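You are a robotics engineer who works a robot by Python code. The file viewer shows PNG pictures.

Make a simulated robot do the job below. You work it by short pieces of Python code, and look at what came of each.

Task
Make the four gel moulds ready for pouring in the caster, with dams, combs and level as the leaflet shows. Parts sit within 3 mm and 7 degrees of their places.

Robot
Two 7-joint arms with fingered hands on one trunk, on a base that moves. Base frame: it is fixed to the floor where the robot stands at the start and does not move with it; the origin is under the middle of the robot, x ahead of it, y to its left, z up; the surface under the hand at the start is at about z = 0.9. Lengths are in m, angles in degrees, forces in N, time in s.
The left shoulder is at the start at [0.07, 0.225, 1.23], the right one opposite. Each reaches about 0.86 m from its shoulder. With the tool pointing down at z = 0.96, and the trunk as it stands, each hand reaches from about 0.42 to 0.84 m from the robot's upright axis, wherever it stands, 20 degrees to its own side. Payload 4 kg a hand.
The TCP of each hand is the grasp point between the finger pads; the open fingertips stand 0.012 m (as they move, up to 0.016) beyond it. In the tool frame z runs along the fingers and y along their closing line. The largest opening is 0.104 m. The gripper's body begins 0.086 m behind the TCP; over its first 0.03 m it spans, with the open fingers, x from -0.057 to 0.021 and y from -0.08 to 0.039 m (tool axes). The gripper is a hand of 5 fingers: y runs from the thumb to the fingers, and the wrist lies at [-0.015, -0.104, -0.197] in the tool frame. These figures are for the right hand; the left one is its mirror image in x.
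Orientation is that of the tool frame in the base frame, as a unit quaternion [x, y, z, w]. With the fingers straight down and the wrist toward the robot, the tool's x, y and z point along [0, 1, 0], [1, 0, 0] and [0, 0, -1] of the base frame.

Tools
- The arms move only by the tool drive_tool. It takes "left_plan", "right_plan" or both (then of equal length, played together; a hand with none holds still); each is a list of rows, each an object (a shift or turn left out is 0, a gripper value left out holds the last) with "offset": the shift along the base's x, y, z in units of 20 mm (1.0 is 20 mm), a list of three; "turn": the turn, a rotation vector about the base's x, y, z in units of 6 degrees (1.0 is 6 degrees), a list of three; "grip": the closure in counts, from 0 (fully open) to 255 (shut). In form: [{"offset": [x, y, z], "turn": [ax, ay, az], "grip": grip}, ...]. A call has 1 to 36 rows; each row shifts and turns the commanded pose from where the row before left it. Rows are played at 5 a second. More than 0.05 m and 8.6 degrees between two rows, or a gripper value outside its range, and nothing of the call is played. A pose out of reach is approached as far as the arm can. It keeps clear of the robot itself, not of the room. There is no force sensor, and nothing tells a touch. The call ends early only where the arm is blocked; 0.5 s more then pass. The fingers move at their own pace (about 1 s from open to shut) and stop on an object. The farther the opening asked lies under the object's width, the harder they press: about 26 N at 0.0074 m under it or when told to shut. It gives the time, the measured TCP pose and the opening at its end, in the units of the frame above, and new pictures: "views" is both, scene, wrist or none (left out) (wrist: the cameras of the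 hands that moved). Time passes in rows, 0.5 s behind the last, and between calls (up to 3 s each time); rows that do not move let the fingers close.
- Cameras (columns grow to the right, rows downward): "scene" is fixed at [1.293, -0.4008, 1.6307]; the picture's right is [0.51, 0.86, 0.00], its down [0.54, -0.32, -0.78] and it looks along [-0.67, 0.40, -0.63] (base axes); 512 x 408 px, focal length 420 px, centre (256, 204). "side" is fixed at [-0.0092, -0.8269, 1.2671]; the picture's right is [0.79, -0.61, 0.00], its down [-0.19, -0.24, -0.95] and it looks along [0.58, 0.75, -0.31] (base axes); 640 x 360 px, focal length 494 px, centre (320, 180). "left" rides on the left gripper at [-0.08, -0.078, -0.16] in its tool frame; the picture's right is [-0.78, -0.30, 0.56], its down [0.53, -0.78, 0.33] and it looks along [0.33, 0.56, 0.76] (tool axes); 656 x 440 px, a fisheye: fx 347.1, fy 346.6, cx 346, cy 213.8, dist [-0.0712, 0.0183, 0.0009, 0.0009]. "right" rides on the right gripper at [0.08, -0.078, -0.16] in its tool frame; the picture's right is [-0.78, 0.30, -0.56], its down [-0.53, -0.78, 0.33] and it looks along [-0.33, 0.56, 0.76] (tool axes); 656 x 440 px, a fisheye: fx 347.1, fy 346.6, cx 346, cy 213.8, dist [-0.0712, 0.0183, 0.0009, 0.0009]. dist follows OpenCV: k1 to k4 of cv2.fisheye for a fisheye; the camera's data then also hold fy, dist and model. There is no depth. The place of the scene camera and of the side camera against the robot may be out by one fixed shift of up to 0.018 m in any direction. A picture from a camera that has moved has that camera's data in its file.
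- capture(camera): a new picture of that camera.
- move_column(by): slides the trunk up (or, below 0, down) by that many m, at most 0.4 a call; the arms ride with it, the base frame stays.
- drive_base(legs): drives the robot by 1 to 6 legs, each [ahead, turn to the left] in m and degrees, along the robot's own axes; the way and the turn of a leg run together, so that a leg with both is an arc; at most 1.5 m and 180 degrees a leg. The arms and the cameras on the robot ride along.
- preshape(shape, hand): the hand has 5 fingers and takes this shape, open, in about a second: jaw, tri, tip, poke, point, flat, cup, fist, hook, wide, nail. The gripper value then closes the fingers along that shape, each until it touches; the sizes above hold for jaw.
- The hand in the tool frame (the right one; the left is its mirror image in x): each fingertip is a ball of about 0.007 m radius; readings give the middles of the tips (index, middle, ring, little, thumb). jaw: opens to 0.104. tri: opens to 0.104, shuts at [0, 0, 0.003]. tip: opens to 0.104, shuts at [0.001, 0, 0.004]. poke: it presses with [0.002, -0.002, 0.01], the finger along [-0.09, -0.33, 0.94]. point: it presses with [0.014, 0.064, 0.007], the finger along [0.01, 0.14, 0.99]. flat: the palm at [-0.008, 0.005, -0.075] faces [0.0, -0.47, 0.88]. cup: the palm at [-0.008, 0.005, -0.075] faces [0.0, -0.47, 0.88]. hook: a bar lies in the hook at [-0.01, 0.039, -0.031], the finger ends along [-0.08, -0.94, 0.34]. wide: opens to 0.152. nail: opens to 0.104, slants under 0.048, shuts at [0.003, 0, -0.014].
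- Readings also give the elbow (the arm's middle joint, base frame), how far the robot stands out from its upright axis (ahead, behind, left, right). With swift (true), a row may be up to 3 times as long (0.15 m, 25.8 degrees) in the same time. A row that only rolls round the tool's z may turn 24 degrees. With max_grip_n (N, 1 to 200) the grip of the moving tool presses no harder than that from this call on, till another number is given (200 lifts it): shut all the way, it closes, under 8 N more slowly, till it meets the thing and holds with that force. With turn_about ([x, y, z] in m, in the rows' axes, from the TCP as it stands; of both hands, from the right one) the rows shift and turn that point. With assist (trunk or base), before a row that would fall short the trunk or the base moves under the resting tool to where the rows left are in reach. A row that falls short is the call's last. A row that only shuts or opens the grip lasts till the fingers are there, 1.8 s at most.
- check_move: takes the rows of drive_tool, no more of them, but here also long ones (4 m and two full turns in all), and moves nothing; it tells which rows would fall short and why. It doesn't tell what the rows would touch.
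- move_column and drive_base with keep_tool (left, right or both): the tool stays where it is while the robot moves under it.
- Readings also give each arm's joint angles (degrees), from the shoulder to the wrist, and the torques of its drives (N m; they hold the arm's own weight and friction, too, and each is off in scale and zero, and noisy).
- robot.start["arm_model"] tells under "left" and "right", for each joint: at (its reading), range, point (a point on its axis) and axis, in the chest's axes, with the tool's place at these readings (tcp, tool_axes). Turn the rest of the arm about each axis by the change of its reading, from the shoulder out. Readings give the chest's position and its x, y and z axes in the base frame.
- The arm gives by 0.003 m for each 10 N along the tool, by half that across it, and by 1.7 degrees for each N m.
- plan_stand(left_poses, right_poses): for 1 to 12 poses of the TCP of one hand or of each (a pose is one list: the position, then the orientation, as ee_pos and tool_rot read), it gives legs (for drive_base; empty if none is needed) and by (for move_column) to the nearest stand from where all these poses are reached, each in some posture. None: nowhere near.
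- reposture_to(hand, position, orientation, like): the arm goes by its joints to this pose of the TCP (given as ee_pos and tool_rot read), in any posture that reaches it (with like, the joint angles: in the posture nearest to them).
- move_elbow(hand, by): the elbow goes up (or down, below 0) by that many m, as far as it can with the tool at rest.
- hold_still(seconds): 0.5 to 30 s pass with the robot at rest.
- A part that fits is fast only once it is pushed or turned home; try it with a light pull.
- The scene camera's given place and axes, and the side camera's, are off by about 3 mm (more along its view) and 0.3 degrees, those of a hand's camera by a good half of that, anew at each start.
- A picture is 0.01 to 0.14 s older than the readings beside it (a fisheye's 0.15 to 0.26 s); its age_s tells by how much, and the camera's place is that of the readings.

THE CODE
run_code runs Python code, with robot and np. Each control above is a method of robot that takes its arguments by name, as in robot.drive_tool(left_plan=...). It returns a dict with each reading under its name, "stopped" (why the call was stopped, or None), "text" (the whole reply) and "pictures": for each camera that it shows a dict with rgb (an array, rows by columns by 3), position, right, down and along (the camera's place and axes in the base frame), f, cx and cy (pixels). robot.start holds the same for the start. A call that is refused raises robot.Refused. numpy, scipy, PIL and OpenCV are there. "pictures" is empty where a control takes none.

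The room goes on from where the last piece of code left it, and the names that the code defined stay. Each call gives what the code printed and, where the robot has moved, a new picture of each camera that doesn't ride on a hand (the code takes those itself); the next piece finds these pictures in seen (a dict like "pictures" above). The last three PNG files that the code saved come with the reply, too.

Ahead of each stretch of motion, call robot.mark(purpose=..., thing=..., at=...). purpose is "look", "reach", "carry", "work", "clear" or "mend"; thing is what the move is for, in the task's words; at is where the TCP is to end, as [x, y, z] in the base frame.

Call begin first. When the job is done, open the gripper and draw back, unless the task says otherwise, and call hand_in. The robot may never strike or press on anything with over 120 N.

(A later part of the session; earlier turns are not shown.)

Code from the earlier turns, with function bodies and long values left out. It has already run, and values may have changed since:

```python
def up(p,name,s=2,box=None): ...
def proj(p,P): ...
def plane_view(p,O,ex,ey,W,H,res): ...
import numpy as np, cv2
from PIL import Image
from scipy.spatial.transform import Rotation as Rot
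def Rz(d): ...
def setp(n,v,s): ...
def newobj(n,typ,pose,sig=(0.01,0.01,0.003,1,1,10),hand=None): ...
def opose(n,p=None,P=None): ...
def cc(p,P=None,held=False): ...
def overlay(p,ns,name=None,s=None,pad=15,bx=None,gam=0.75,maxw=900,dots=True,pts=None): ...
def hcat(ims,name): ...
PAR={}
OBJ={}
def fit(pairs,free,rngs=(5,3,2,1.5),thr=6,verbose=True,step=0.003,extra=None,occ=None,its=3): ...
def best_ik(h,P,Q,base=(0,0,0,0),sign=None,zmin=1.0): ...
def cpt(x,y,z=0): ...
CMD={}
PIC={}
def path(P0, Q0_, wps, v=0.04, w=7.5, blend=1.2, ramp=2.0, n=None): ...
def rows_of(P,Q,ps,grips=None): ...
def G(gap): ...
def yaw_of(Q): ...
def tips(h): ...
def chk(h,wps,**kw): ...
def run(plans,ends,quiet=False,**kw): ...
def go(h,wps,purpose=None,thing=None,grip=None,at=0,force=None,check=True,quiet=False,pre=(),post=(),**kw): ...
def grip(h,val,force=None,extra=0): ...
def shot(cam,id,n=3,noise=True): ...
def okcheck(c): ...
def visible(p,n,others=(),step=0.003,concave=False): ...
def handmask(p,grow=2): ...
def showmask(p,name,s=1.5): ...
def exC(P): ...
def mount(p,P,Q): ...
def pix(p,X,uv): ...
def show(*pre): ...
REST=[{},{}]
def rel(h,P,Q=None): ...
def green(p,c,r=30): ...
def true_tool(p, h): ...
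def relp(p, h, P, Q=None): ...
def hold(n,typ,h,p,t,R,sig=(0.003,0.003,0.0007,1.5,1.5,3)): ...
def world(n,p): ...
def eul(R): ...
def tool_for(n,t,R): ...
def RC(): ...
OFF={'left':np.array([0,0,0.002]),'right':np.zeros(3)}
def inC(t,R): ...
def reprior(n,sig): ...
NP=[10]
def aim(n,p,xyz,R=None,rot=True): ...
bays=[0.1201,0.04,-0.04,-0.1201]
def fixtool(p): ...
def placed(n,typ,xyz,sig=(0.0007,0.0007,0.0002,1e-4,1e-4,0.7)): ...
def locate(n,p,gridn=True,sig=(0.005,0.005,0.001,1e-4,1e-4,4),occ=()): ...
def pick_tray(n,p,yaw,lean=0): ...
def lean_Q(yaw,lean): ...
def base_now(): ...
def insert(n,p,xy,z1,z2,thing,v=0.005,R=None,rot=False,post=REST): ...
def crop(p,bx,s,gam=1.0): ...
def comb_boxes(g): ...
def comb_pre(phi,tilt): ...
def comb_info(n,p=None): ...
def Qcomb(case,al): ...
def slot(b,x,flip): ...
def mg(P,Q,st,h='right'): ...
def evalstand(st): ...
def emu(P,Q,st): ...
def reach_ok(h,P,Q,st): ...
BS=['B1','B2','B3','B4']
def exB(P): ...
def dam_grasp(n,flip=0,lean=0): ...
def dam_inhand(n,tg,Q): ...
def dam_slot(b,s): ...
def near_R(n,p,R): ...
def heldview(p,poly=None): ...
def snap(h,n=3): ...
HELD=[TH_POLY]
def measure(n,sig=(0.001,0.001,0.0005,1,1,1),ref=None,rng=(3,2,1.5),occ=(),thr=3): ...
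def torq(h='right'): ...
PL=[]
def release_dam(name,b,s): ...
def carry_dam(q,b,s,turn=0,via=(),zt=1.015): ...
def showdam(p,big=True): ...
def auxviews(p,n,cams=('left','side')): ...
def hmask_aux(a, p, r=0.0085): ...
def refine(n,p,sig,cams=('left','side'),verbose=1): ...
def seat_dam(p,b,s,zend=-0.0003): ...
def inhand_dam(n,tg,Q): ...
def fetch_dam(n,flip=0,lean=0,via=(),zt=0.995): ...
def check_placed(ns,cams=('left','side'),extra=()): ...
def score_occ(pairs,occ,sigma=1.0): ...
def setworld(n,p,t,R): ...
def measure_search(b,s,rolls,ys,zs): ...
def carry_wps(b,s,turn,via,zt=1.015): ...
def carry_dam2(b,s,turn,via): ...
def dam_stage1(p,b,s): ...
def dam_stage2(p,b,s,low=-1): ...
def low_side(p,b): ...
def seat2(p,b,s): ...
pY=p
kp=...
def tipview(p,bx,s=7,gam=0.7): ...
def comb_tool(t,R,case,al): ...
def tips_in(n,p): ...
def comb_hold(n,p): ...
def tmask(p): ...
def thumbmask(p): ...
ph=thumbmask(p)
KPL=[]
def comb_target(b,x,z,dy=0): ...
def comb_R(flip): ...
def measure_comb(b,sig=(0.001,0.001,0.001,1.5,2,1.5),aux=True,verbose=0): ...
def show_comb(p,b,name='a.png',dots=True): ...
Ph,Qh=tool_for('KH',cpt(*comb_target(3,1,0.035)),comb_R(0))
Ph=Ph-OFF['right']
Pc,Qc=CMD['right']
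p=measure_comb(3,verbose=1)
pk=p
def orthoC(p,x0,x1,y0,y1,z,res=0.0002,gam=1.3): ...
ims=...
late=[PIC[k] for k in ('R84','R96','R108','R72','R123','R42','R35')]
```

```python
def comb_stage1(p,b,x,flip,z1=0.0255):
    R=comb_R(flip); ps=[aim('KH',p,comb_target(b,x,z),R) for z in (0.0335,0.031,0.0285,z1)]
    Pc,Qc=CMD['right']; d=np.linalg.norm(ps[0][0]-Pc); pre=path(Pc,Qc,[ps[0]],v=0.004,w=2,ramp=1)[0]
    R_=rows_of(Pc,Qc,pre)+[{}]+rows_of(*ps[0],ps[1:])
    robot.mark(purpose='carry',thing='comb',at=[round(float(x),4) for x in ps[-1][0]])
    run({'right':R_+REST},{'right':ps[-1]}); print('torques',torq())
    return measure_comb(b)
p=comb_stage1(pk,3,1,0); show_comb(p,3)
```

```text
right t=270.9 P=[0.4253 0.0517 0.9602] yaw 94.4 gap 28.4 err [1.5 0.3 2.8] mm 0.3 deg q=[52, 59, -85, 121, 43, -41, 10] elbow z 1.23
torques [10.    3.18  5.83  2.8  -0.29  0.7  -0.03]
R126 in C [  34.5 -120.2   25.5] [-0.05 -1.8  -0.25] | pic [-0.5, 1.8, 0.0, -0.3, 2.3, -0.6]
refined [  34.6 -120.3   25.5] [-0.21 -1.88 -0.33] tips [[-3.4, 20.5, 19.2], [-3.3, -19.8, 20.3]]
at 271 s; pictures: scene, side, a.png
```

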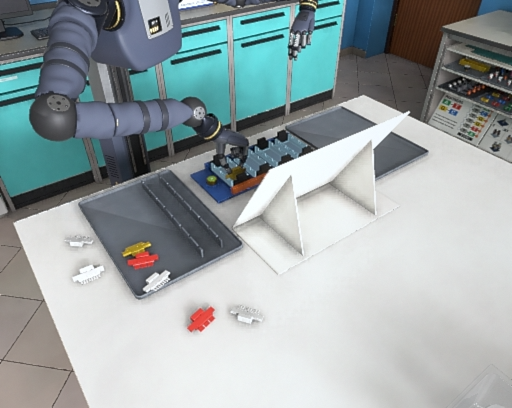

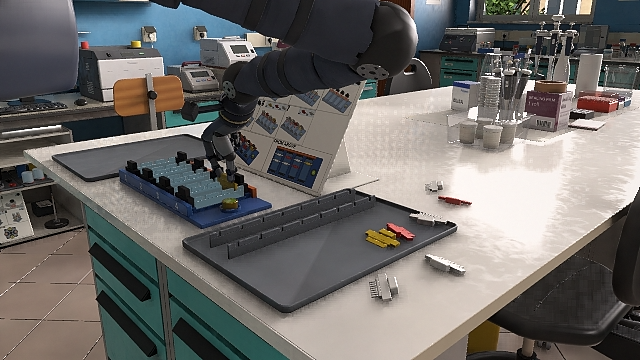

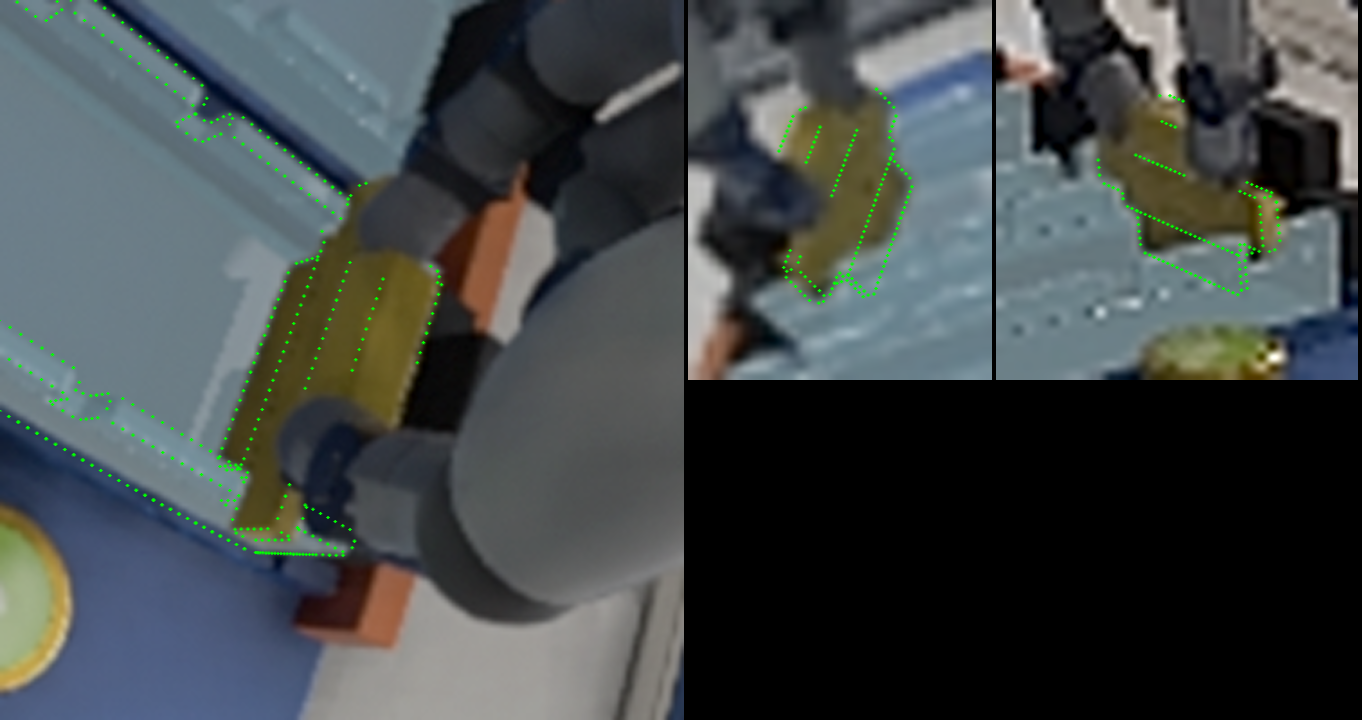

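```python
def comb_stage2(p,b,x,z2=0.0203):
    go('right',[aim('KH',p,comb_target(b,x,z2),rot=False)],'carry','comb',v=0.002,ramp=1,post=REST); print('torques',torq())
    return measure_comb(b,sig=(0.001,0.001,0.0015,3,3,1.5))
p=comb_stage2(p,3,1); show_comb(p,3)
```

```text
right t=272.2 P=[0.4259 0.0507 0.9531] yaw 94.4 gap 27.6 err [ 2.  -0.9  0.9] mm 0.3 deg q=[52, 59, -85, 120, 43, -40, 10] elbow z 1.23
torques [ 9.63  4.46  5.3   2.32 -0.17  0.51 -0.1 ]
R129 in C [  34.8 -120.5   20.5] [ 1.1  -3.16 -0.61] | pic [-0.1, 0.6, 0.6, 0.6, 2.2, -0.1]
refined [  34.6 -120.6   20.7] [ 1.09 -3.25 -0.58] tips [[-3.2, 21.1, 18.6], [-2.9, -19.5, 19.7]]
at 272 s; pictures: scene, side, a.png
```

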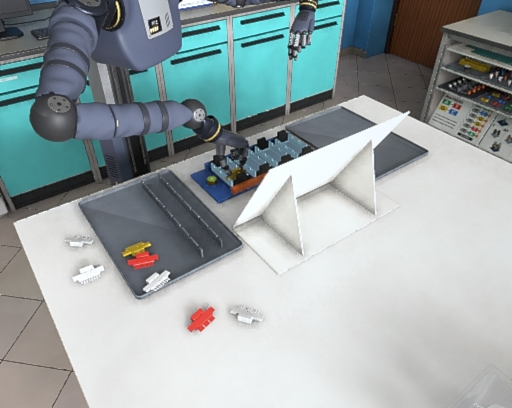

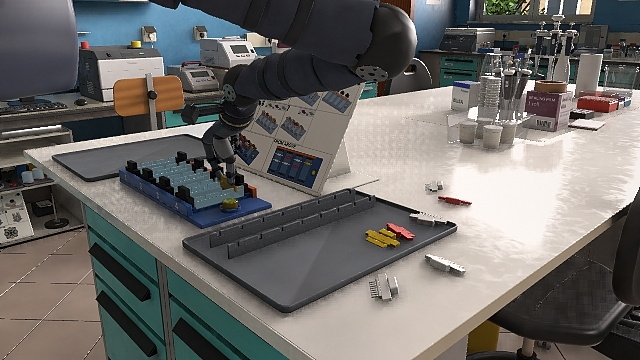

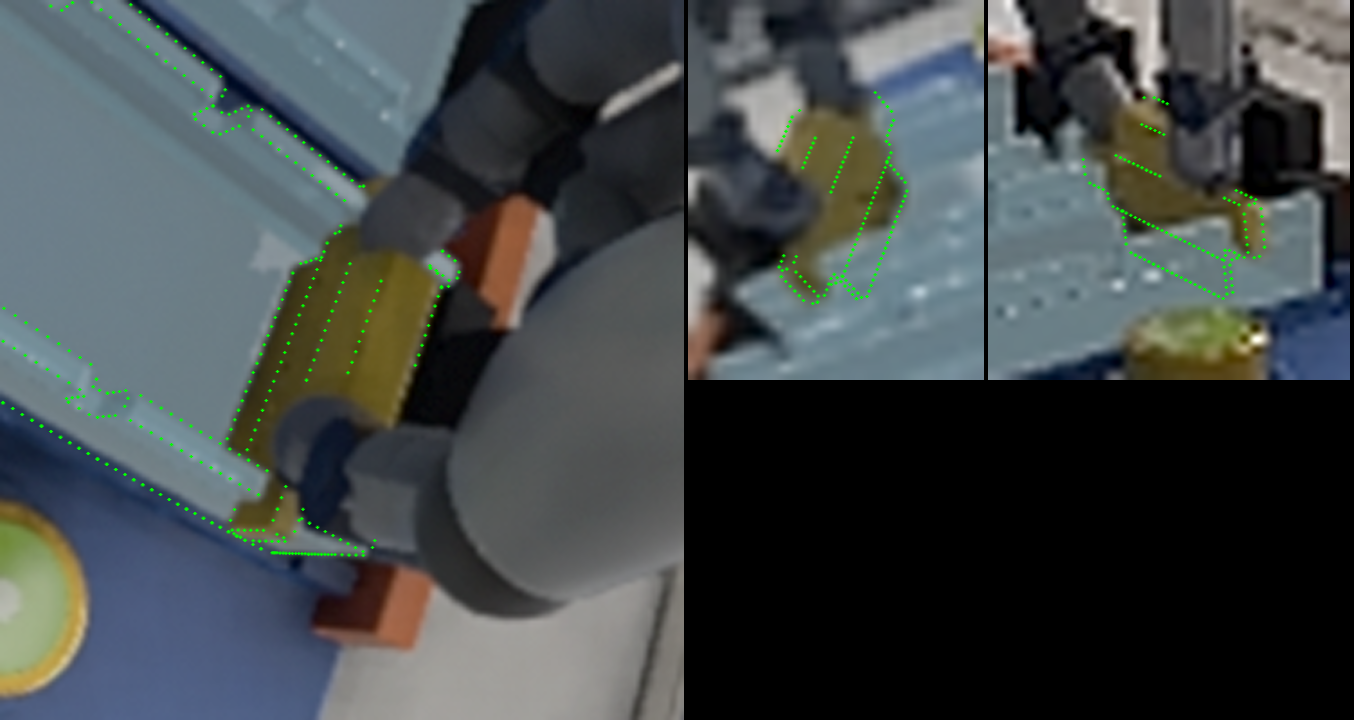

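```python
st=base_now()
def tilt_of(n): return np.degrees(np.arcsin(opose(n)[1][2,2]))
for n in ('W3','W2','R2','R1'): 
    al=90-tilt_of(n)-48; print(n,round(al),best_ik('right',*comb_tool(*opose(n),'B',al),st,sign=-1)[:2])
print([best_ik('right',*comb_tool(*slot(b,x,1),'B',35),st,sign=-1)[:2] for b in range(3) for x in (0.035,0)])
def release_comb(name,b,x,flip=0):
    X=cpt(*comb_target(b,x,0.0206)); newobj(name,'comb',(*X,0,0,PAR['C.rz']),(0.0007,0.0007,0.0007,1,2,1)); KPL.append(name)
    robot.mark(purpose='clear',thing='comb',at=[round(float(v),4) for v in CMD['right'][0]+[0,0,0.04]])
    grip('right',G(0.039))
def hover_wps(n,case,al,via=(),back=0.04,zt=1.0):
    Pg,Qg=comb_tool(*opose(n),case,al); Pc,Qc=CMD['right']; hov=Pg-OFF['right']-Qg[:,2]*back*0.6+[0,0,back*0.5]
    return [(Pc+[0,0,0.018]-Qc[:,2]*0.004,None,2),((Pc[0],Pc[1],zt),None)]+list(via)+[((hov[0],hov[1],zt-0.01),Qg),(hov,Qg,1.6)]
release_comb('K4f',3,1)
AL=35
go('right',hover_wps('W3','B',AL),'reach','white comb',grip=G(0.042),at=4,post=REST)
p=snap('right'); up(p,'a.png',1.6); V=check_placed(['K4f'])
```

```text
W3 35 (46, array([ -16.,   96.,  -70.,   91., -105.,  -55.,  126.]))
W2 45 (27, array([  -9.,   35.,   37.,   73.,   90.,  -77., -145.]))
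R2 31 (33, array([ -29.,   12.,   38.,  111.,   58.,  -44., -100.]))
R1 31 (19, array([  25.,   43.,   12.,   36.,   91.,  -69., -153.]))
[(31, array([ 67.,   8., -91.,  44., 129., -55., -37.])), (35, array([ 66.,  12., -92.,  55., 125., -49., -30.])), (47, array([ 58.,  24., -77.,  65., 113., -57., -29.])), (50, array([ 60.,  27., -84.,  73., 114., -50., -24.])), (54, array([ 51.,  37., -71.,  78., 110., -60., -29.])), (57, array([ 49.,  38., -72.,  86., 107., -56., -23.]))]
right t=273.4 P=[0.426  0.0503 0.9528] yaw 94.4 gap 37.1 err [ 2.1 -1.3  0.6] mm 0.3 deg q=[52, 59, -85, 120, 43, -40, 10] elbow z 1.23
right t=277.7 P=[ 0.5281 -0.4018  0.948 ] yaw 91.9 gap 42.5 err [1.3 0.8 0.8] mm 0.4 deg q=[101, 128, -141, 98, -12, 30, 4] elbow z 1.30
K4f [  35.  -120.3   20.2] [0.18 0.   0.22]
at 278 s; pictures: scene, side, a.png
```

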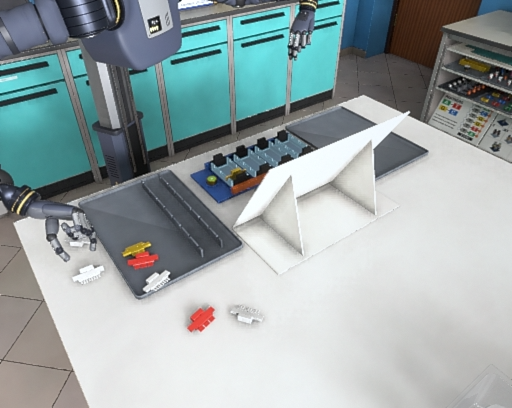

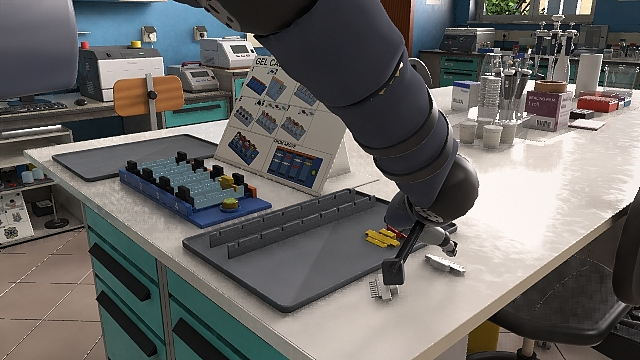

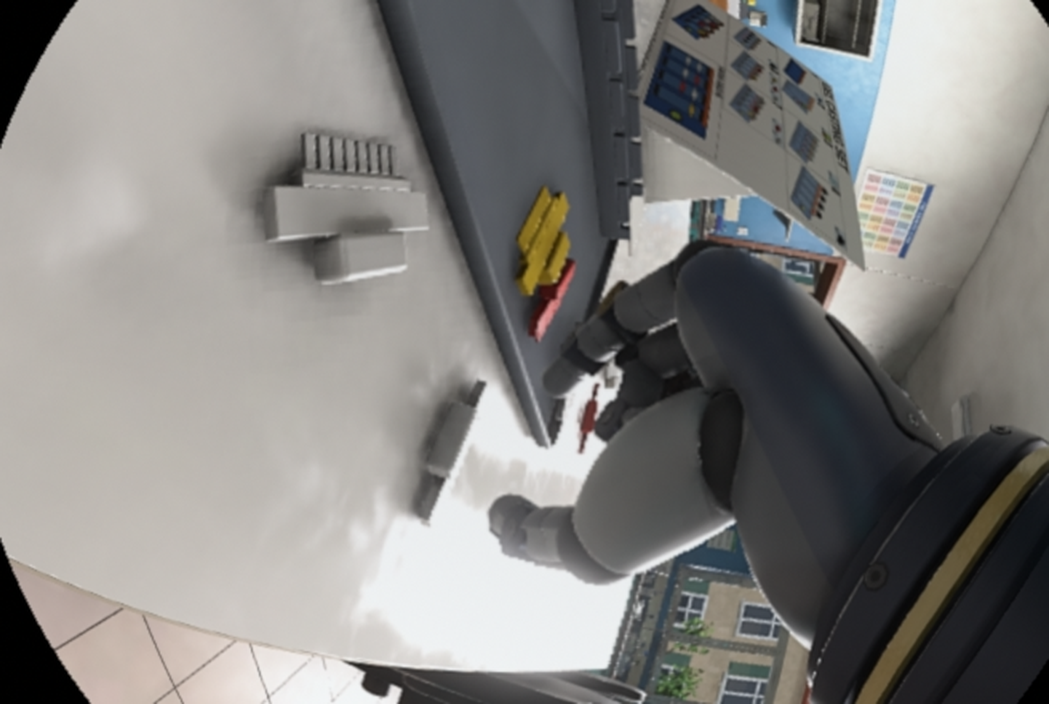

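```python
pW3=p; lying=['W1','R1','W2','R2','Y2','W3','W4']
for n in lying: reprior(n,(0.002,0.002,0.001,3,3,1.0))
fit([(p,n) for n in ('W3','W4','Y2','R2','RK')],['pic.%s.'%p['id']],rngs=(5,4,3,2),verbose=0,step=0.002,thr=4); show('pic.'+p['id'])
KV=[(v,n) for v,n in kp if n!='Y1']+[(p,n) for n in ('W3','W4','Y2','R2')]
fit(KV,[n+'.' for n in lying]+['k.','pic.%s.'%p['id'],'pic.%s.'%pY['id']],rngs=(2,1.5,1.2),verbose=0,step=0.002,thr=4); show('k.','pic.'+p['id'])
for n in ('W3','W4'): print(comb_info(n))
print(tips_in('W3',p))
hcat([overlay(p,['W4'],maxw=800),overlay(p,['W3'],maxw=600)],'a.png')
```

```text
pic.R132.0=0.6 pic.R132.1=1.2 pic.R132.2=-0.6 pic.R132.3=-0.8 pic.R132.4=-0.9 pic.R132.5=-2.7
k.t=2.1 k.w=34.0 k.h=12.4 k.t2=5.7 k.w2=14.7 k.h1=12.9 k.h2=24.0 k.w4=24.5 k.h4=3.2 k.t3=0.6 k.w3=21.2 k.h3=14.2 pic.R132.0=0.4 pic.R132.1=1.1 pic.R132.2=-0.1 pic.R132.3=-0.5 pic.R132.4=0.3 pic.R132.5=-0.6
W3 handle [ 0.5503 -0.4013  0.9079] phi -178.5 tilt 10.4 roll -0.1
W4 handle [ 0.4485 -0.4024  0.9091] phi -38.4 tilt 11.6 roll -0.1
[[-34.8, -27.4, 42.3], [-35.0, 29.8, 43.0]]
at 278 s; pictures: a.png
```

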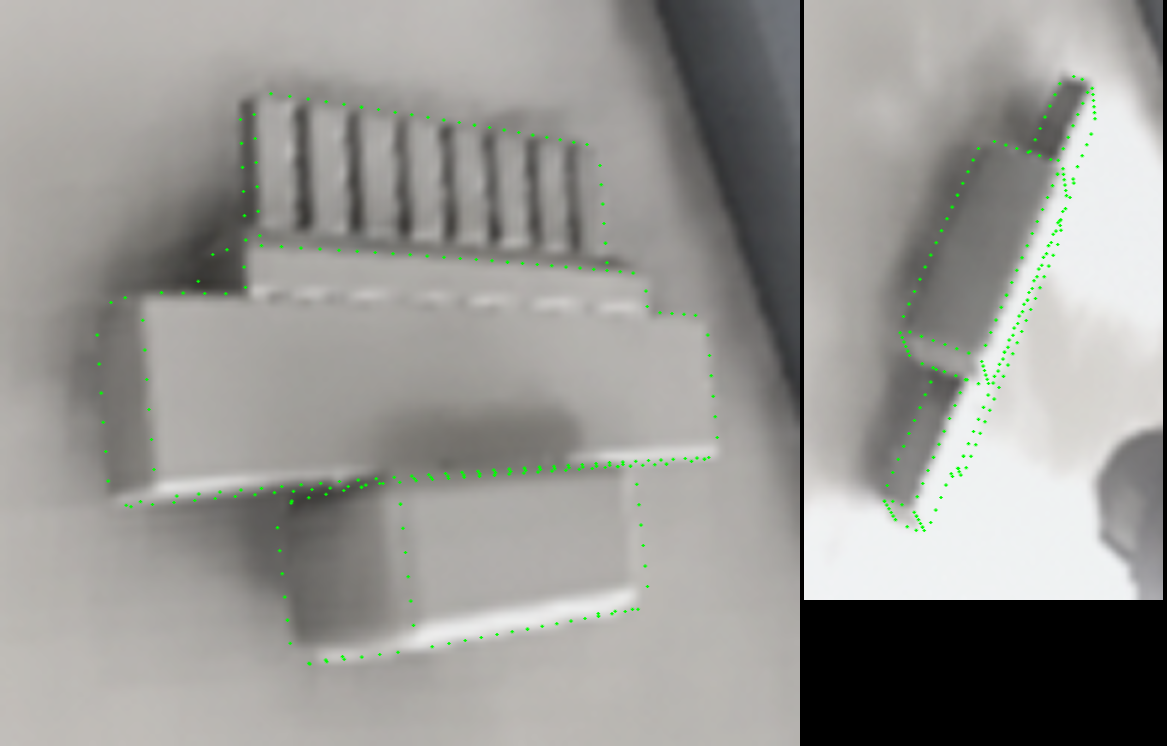

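```python
GP=np.array([-0.0013,0,0.0203])
def approach(n,p,case,al=None,refs=()):
    t,R=opose(n); Qn=true_tool(p,'right')[1]
    if al is None: z=R.T@Qn[:,2]; al=np.degrees(np.arctan2(z[0],-z[2]))
    Pg,Qg=comb_tool(t,R,case,al); print('alpha',round(al,1))
    go('right',[relp(p,'right',Pg,Qg)],'reach','comb',v=0.012,grip=G(0.039),post=REST)
    q=snap('right'); q['held']=thumbmask(q); q['held']['mask']=q['held']['mask']
    fit([(q['held'],n)]+[(q,r) for r in refs],['pic.%s.'%q['id']],rngs=(4,3,2,1.5),verbose=0,step=0.002,thr=4); show('pic.'+q['id']); print(tips_in(n,q))
    hcat([overlay(q['held'],[n],bx=(270,200,410,360),maxw=600),tipview(q,(270,200,410,360),s=3.75)],'a.png'); return q,Pg,Qg
q,Pg,Qg=approach('W3',pW3,'B',refs=('W4','Y2','R2','RK'))
```

```text
alpha 32.2
right t=279.4 P=[ 0.5435 -0.4013  0.9105] yaw 91.8 gap 40.8 err [0.7 0.3 0.5] mm 0.5 deg q=[117, 133, -147, 90, -31, 33, 15] elbow z 1.23
pic.R135.0=0.3 pic.R135.1=0.8 pic.R135.2=0.1 pic.R135.3=-0.9 pic.R135.4=0.2 pic.R135.5=0.5
[[-1.0, -27.0, 21.1], [-2.1, 27.9, 21.5]]
at 279 s; pictures: scene, side, a.png
```

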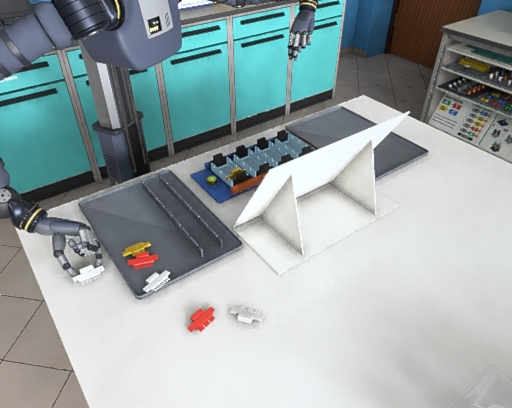

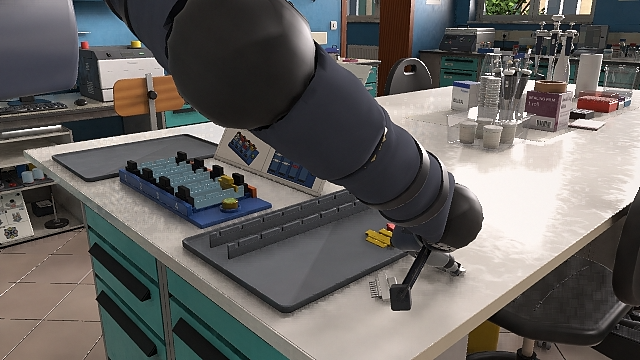

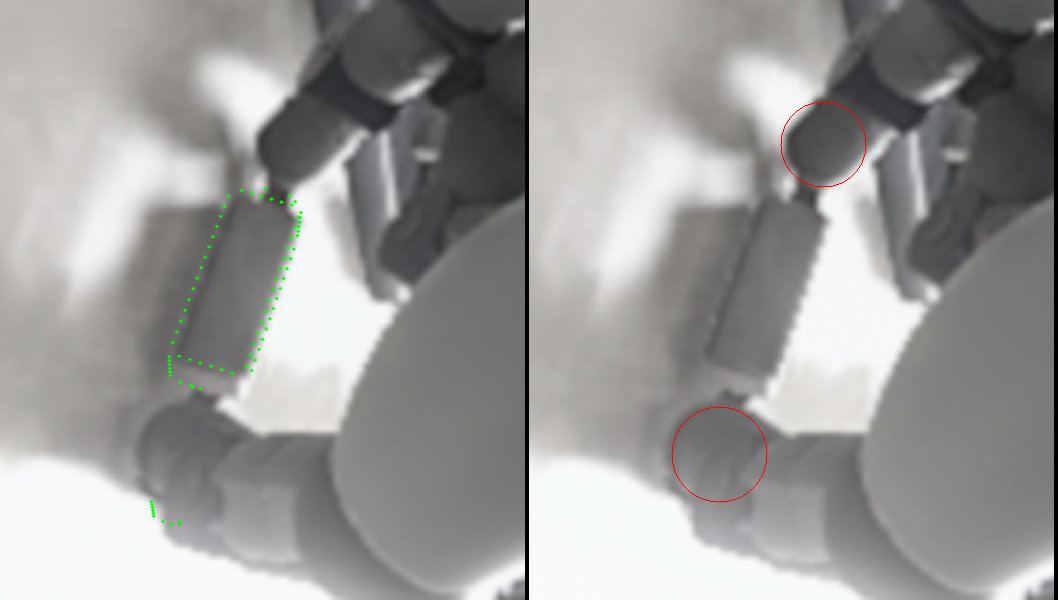

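```python
def pinch(n,q,Pg,force=9,lift=(0,0,0.03)):
    a=relp(q,'right',Pg); d=np.linalg.norm(a[0]-CMD['right'][0])
    R_=[]
    if d>0.0007: R_=rows_of(*CMD['right'],[a])+[{}]
    else: a=CMD['right']
    robot.mark(purpose='reach',thing='comb',at=[round(float(x),4) for x in a[0]])
    run({'right':R_+[{'grip':255},{}]},{'right':a},max_grip_n=force); T=tips('right'); print(T[[0,4]].tolist())
    assert 0.024<T[0,1]-T[4,1]-0.014<0.032
    t,R=opose(n); Q=true_tool(q,'right')[1]
    newobj('KH','comb',(*((t-Pg)@Q),0,0,0),(0.002,0.002,0.002,3,5,3),hand='right'); OBJ['KH']['pre']=Rot.from_matrix(Q.T@R).as_matrix()
    go('right',[(CMD['right'][0]+lift,None)],'carry','comb',v=0.012,post=REST)
    p=snap('right'); p['held']=thumbmask(p); fit([(p['held'],'KH')],['KH.'],rngs=(3,2,1.5),step=0.002,thr=4); print(tips_in('KH',p),comb_info('KH',p))
    NP[0]+=1; s_=shot('scene','A%d'%NP[0],2); s_['tool']['right']=true_tool(p,'right')
    hcat([overlay(p['held'],['KH'],bx=(270,200,410,360),maxw=500),overlay(s_,['KH'],maxw=500,pad=14,gam=1.5)],'a.png'); return p
p=pinch('W3',q,Pg)
```

```text
right t=280.7 P=[ 0.5459 -0.4008  0.9108] yaw 91.8 gap 29.7 err [2.3 1.  0.8] mm 0.5 deg q=[117, 132, -147, 90, -31, 33, 15] elbow z 1.24
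[[0.0007, 0.0225, 0.0034], [0.0, -0.0216, 0.0026]]
right t=282.2 P=[ 0.5445 -0.4013  0.9415] yaw 91.9 gap 28.8 err [0.9 0.5 1.5] mm 0.2 deg q=[111, 132, -141, 95, -30, 32, 18] elbow z 1.26
R136/KH n55 m0.28
KH.x=-9.4(0.9) KH.y=-0.4(1.0) KH.z=22.7(1.6) KH.rx=-0.2(2.6) KH.ry=-4.5(1.0) KH.rz=1.2(0.5)
[[-0.5, -19.5, 21.1], [-1.0, 21.0, 22.7]] KH handle [ 0.5508 -0.4018  0.9385] phi -178.5 tilt 14.6 roll 1.3
at 282 s; pictures: scene, side, a.png
```

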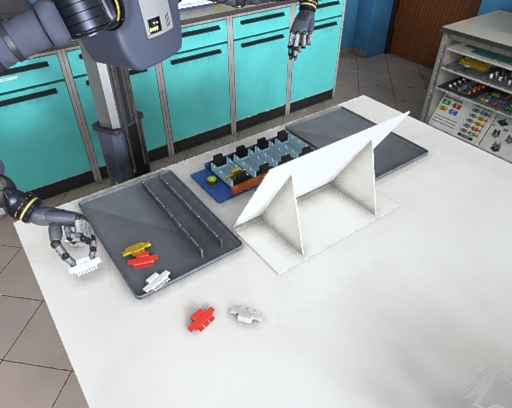

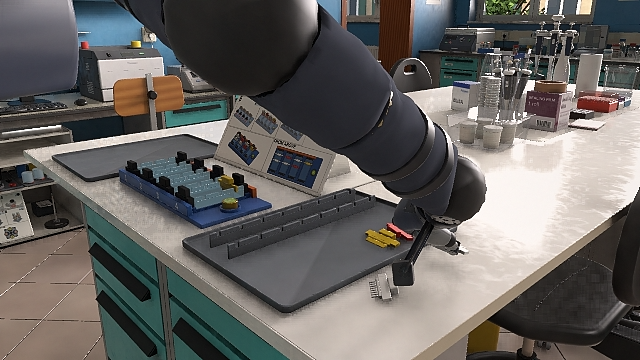

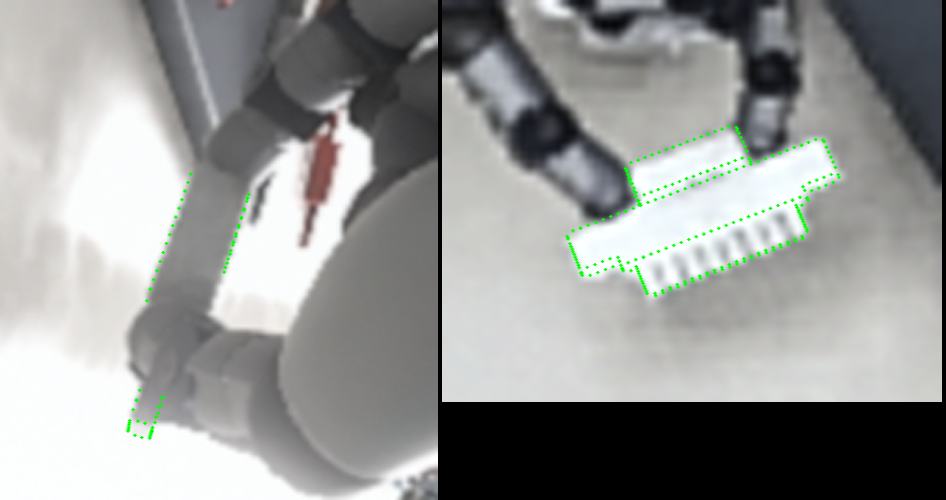

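```python
setp('KH.ry',-1.5,3)
def carry_comb_wps(b,x,flip,via=(),zt=1.012):
    Ph,Qh=tool_for('KH',cpt(*comb_target(b,x,0.036)),comb_R(flip)); Ph=Ph-OFF['right']; Pc,Qc=CMD['right']; print(Ph.round(3),round(yaw_of(Qh)),Qh[:,2].round(2))
    return [((Pc[0]-0.01,Pc[1]+0.01,zt-0.01),None)]+list(via)+[((Ph[0],Ph[1],zt),Qh),(Ph,Qh,2.5)]
OFF['right']=np.array([0.002,0.0,0.0015])
go('right',carry_comb_wps(2,1,1),'carry','white comb',post=REST,blend=1.0)
p=measure_comb(2,sig=(0.002,0.002,0.002,3,5,2),verbose=1); show_comb(p,2)
```

```text
[0.426 0.132 0.97 ] 94 [-0.51 -0.03 -0.86]
right t=287.4 P=[0.4292 0.1317 0.9704] yaw 93.8 gap 29.2 err [ 2.9 -0.2  0.7] mm 0.3 deg q=[57, 41, -78, 84, -69, 52, 154] elbow z 1.21
R138 in C [ 35.2 -40.4  35.4] [ -0.77  -2.63 179.08] | pic [-0.3, 0.7, -0.1, 0.9, -1.7, -1.6]
R138/KH n31 m0.26 L139/KH n113 m0.41 A140/KH n114 m0.44
KH.x=-9.1(0.6) KH.y=-0.2(0.7) KH.z=21.1(0.5) KH.rx=-0.5(1.6) KH.ry=-4.9(1.4) KH.rz=-0.4(0.8)
refined [ 35.8 -40.1  37.1] [ -0.76  -3.52 178.45] tips [[1.9, -19.6, 19.7], [-0.4, 19.7, 20.8]]
at 287 s; pictures: scene, side, a.png
```

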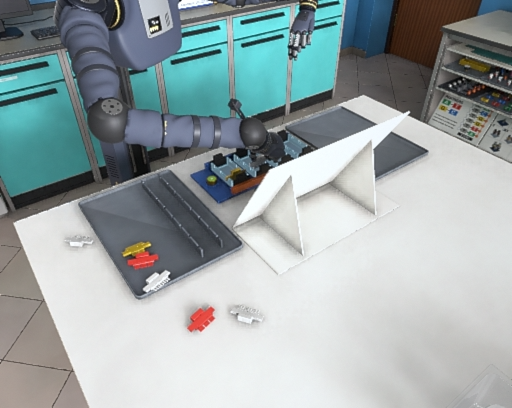

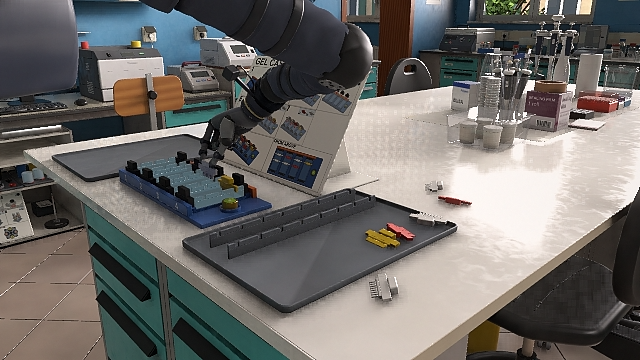

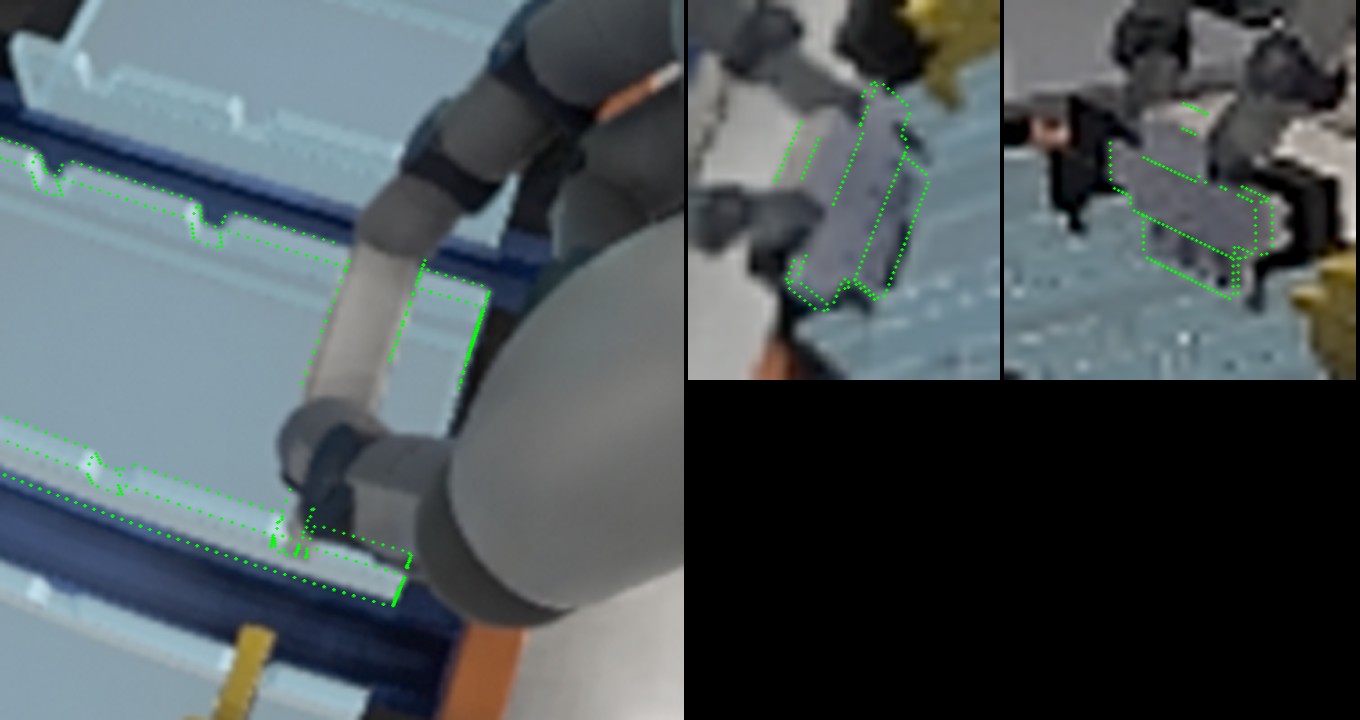

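```python
hcat([overlay(p['held'],['KH','B3'],bx=(290,235,365,350),s=7.5,gam=0.7),overlay(p['held'],['KH'],bx=(290,235,365,350),s=7.5,gam=0.7,dots=False)]+[np.vstack([overlay(a_,['KH'],maxw=420,pad=8,gam=0.8,dots=False)[:420,:330] for a_ in p['ax'][1:]])],'a.png')
```

```text
at 287 s; pictures: a.png
```

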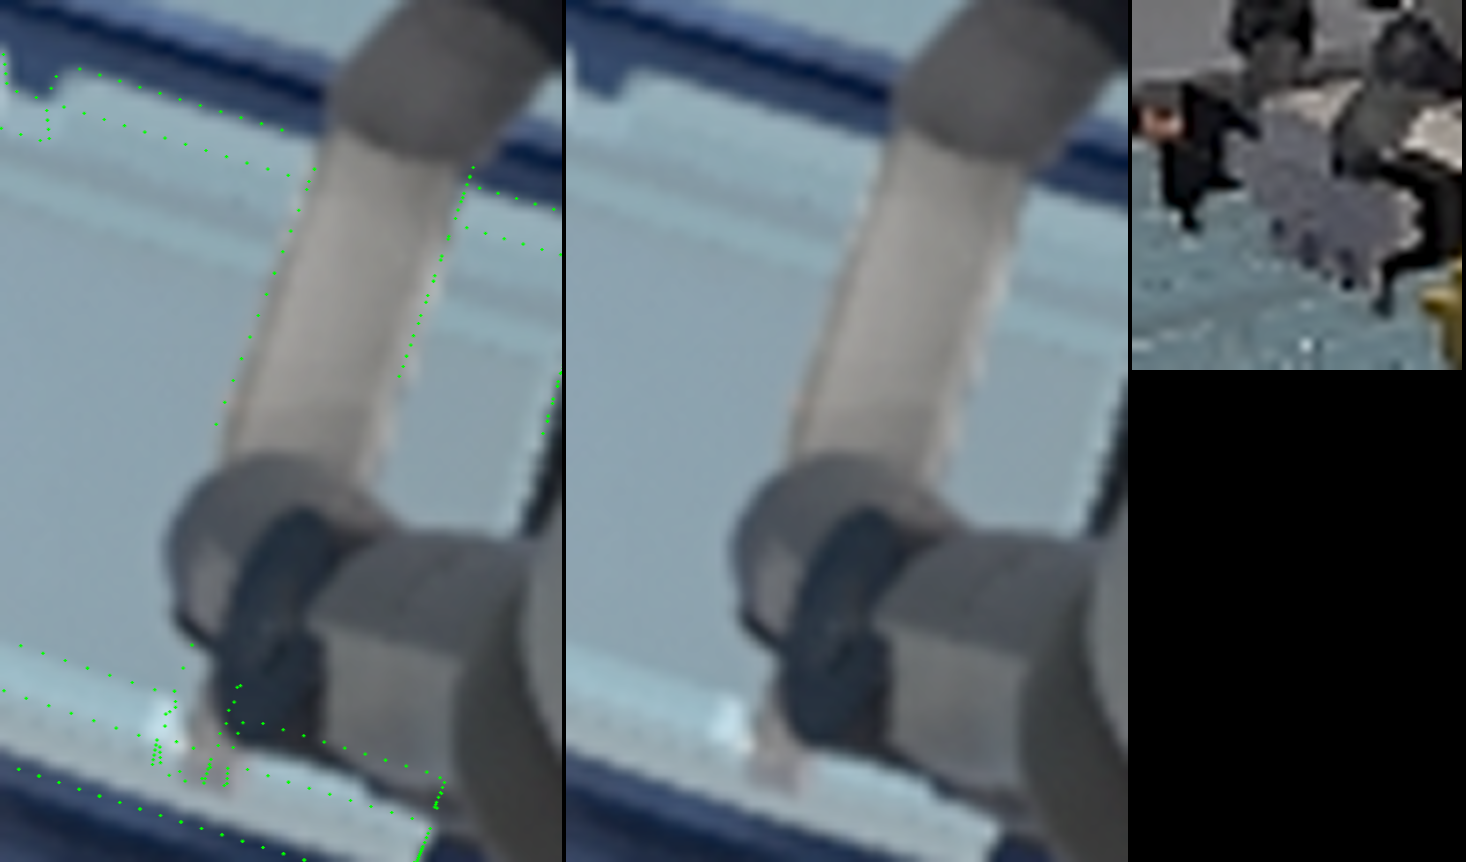

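```python
p=comb_stage1(p,2,1,1); show_comb(p,2)
```

```text
right t=289.3 P=[0.4266 0.1314 0.9596] yaw 95.2 gap 28.3 err [ 2.6 -0.2  1.4] mm 0.5 deg q=[57, 40, -80, 85, -73, 51, 155] elbow z 1.21
torques [14.95  1.53  7.12  2.06  0.46 -0.36 -0.1 ]
R141 in C [ 35.  -41.2  25.3] [   0.18    0.44 -179.81] | pic [-0.4, 1.0, 0.4, 2.9, -1.9, -3.2]
refined [ 35.4 -41.3  25.5] [   0.      1.41 -179.86] tips [[0.1, -20.1, 20.7], [-0.3, 19.2, 20.6]]
at 289 s; pictures: scene, side, a.png
```

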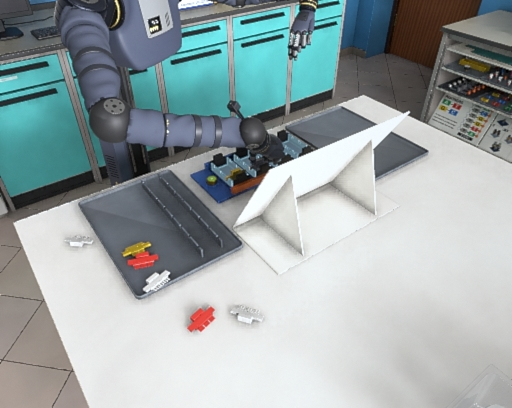

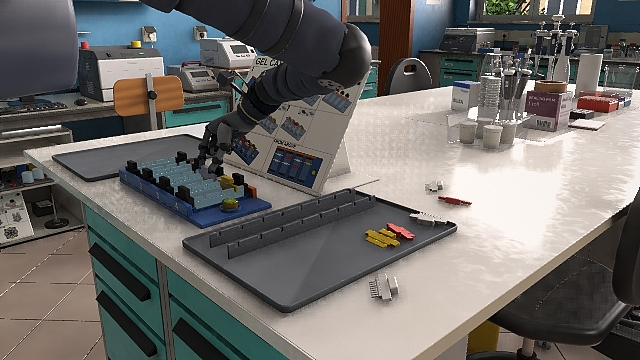

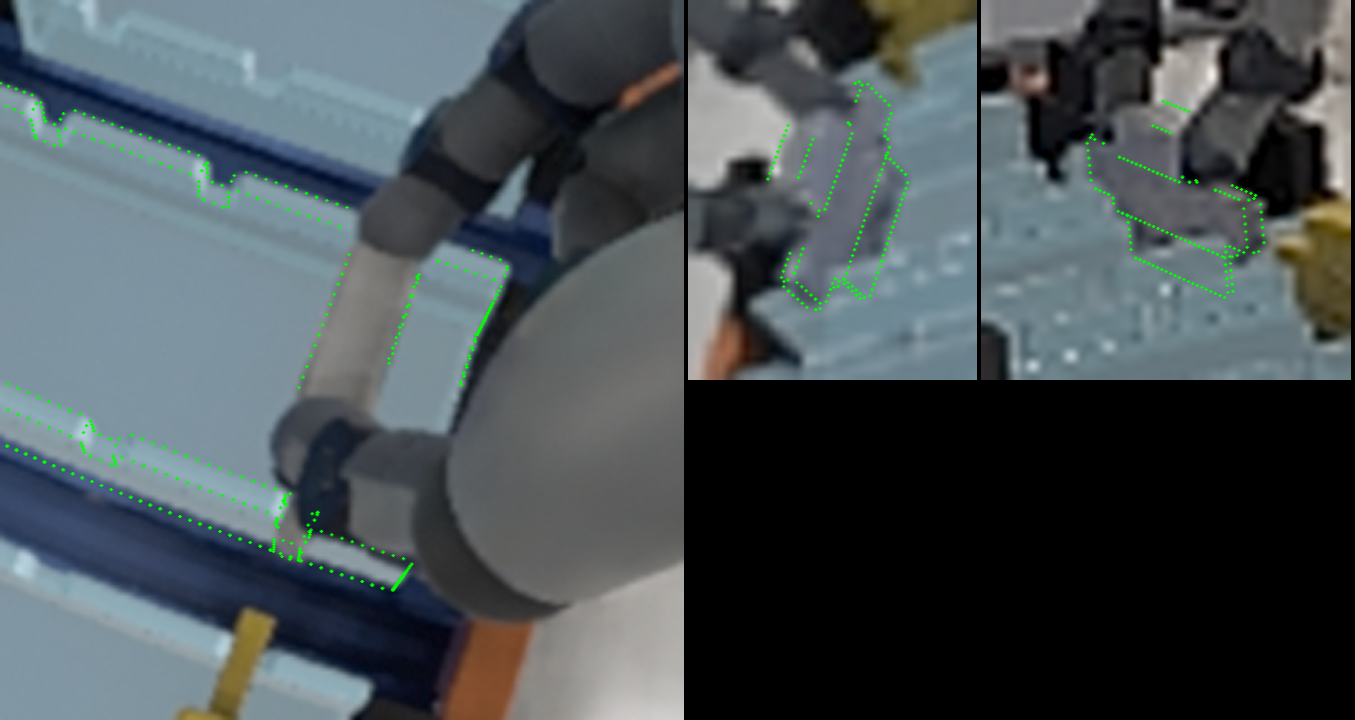

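```python
def comb_stage2(p,b,x,z2=0.0200):
    z0=inC(*world('KH',p))[0][2]/1000
    ps=[aim('KH',p,comb_target(b,x,z),rot=False) for z in (min(z0,0.025),0.0235,0.0218,z2)]
    R_=rows_of(*CMD['right'],ps); R_.insert(1,{})
    robot.mark(purpose='carry',thing='comb',at=[round(float(v),4) for v in ps[-1][0]])
    run({'right':R_+REST},{'right':ps[-1]}); print('torques',torq())
    return measure_comb(b,sig=(0.001,0.001,0.0015,3,3,1.5))
p=comb_stage2(p,2,1); show_comb(p,2)
```

```text
right t=291.0 P=[0.4257 0.1329 0.9534] yaw 95.2 gap 28.3 err [2.3 0.6 0.7] mm 0.5 deg q=[57, 40, -80, 84, -73, 51, 154] elbow z 1.20
torques [13.95  1.9   6.66  2.03  0.34 -0.21 -0.04]
R144 in C [ 35.5 -40.5  20.7] [  -0.01    1.62 -179.8 ] | pic [-0.6, 1.5, 0.1, 1.9, -0.2, -1.1]
refined [ 35.6 -40.5  21. ] [  -0.6     1.87 -179.85] tips [[0.1, -20.4, 20.1], [-0.2, 18.9, 20.4]]
at 291 s; pictures: scene, side, a.png
```

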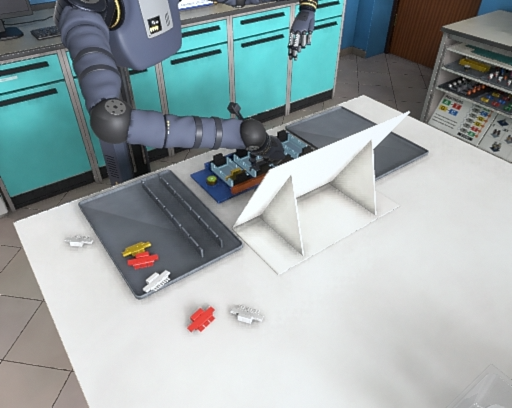

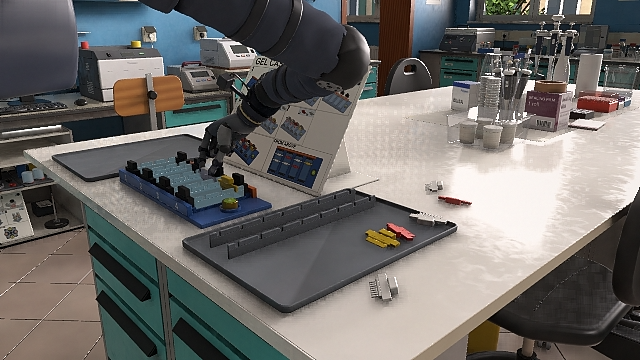

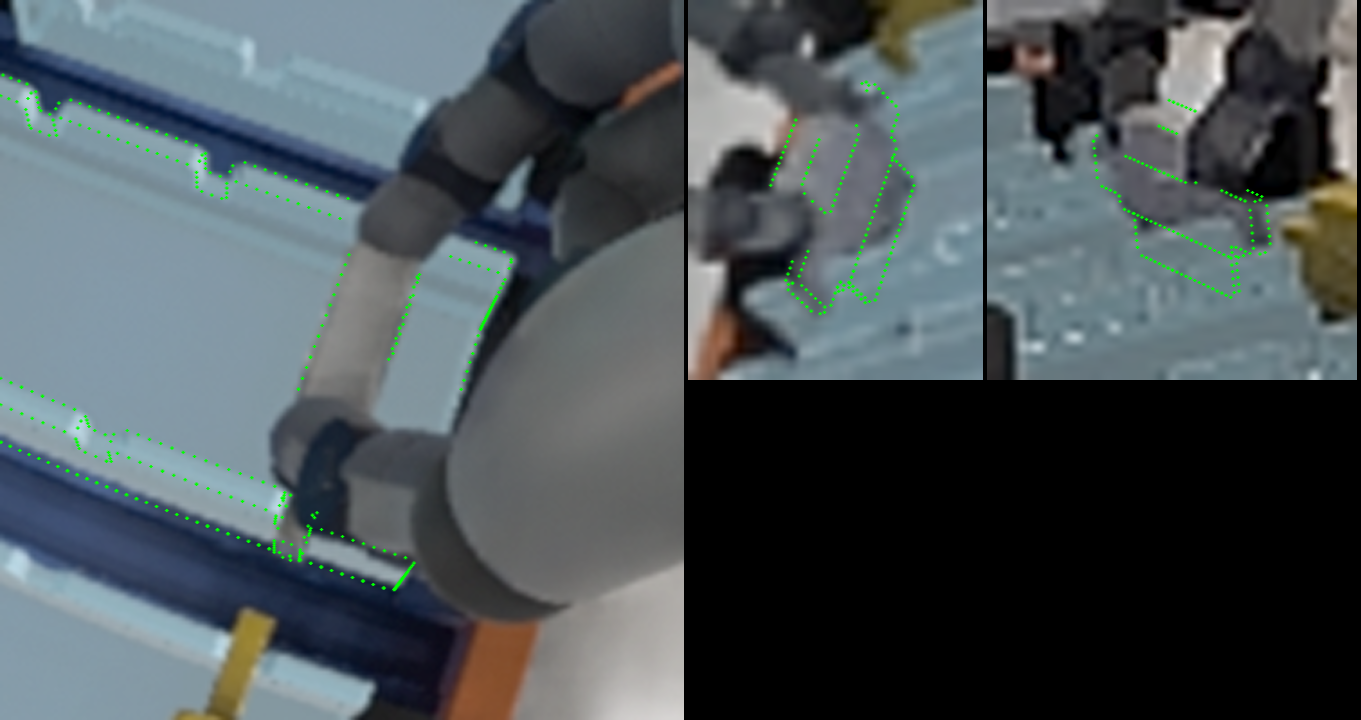

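```python
release_comb('K3f',2,1)
OFF['right']=np.array([0.001,0.0005,0.0008])
go('right',hover_wps('R2','B',37),'reach','red comb',grip=G(0.042),at=4,post=REST)
p=snap('right'); V=check_placed(['K4f','K3f']); lying.remove('W3')
def relocate(n,p,refs,free=None):
    global KV
    fit([(p,r) for r in [n]+list(refs)],['pic.%s.'%p['id']],rngs=(5,4,3,2),verbose=0,step=0.002,thr=4)
    KV=KV+[(p,r) for r in [n]+list(refs) if r in lying]
    use=[(v,m) for v,m in KV if m in lying]+[(p,r) for r in refs if r not in lying]
    fit(use,[m+'.' for m in lying]+['pic.%s.'%p['id']],rngs=(2,1.5,1.2),verbose=0,step=0.002,thr=4); show('pic.'+p['id']); print(comb_info(n),tips_in(n,p))
relocate('R2',p,('Y2','W2','RK'))
hcat([overlay(p,['R2','Y2','W2'],maxw=700,pad=30)]+[overlay(v,KPL,maxw=380,pad=8) for v in V],'a.png')
```

```text
right t=292.2 P=[0.4257 0.133  0.9533] yaw 95.2 gap 37.0 err [2.3 0.7 0.6] mm 0.5 deg q=[57, 40, -80, 84, -73, 51, 154] elbow z 1.20
right t=296.8 P=[ 0.5559 -0.2746  0.9558] yaw 75.9 gap 43.2 err [-0.5 -0.2  2.1] mm 0.4 deg q=[-50, 41, 30, 118, -128, 26, 121] elbow z 1.18
K4f [  34.9 -120.4   20.4] [ 0.52 -0.25  0.4 ]
K3f [ 35.2 -40.2  20.2] [-0.3  -0.2  -0.17]
pic.R147.0=1.1 pic.R147.1=1.0 pic.R147.2=0.5 pic.R147.3=-0.9 pic.R147.4=0.0 pic.R147.5=0.2
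R2 handle [ 0.5766 -0.2787  0.9122] phi 165.7 tilt 11.2 roll -0.2 [[-37.3, -27.8, 41.1], [-37.6, 29.1, 41.9]]
at 297 s; pictures: scene, side, a.png
```

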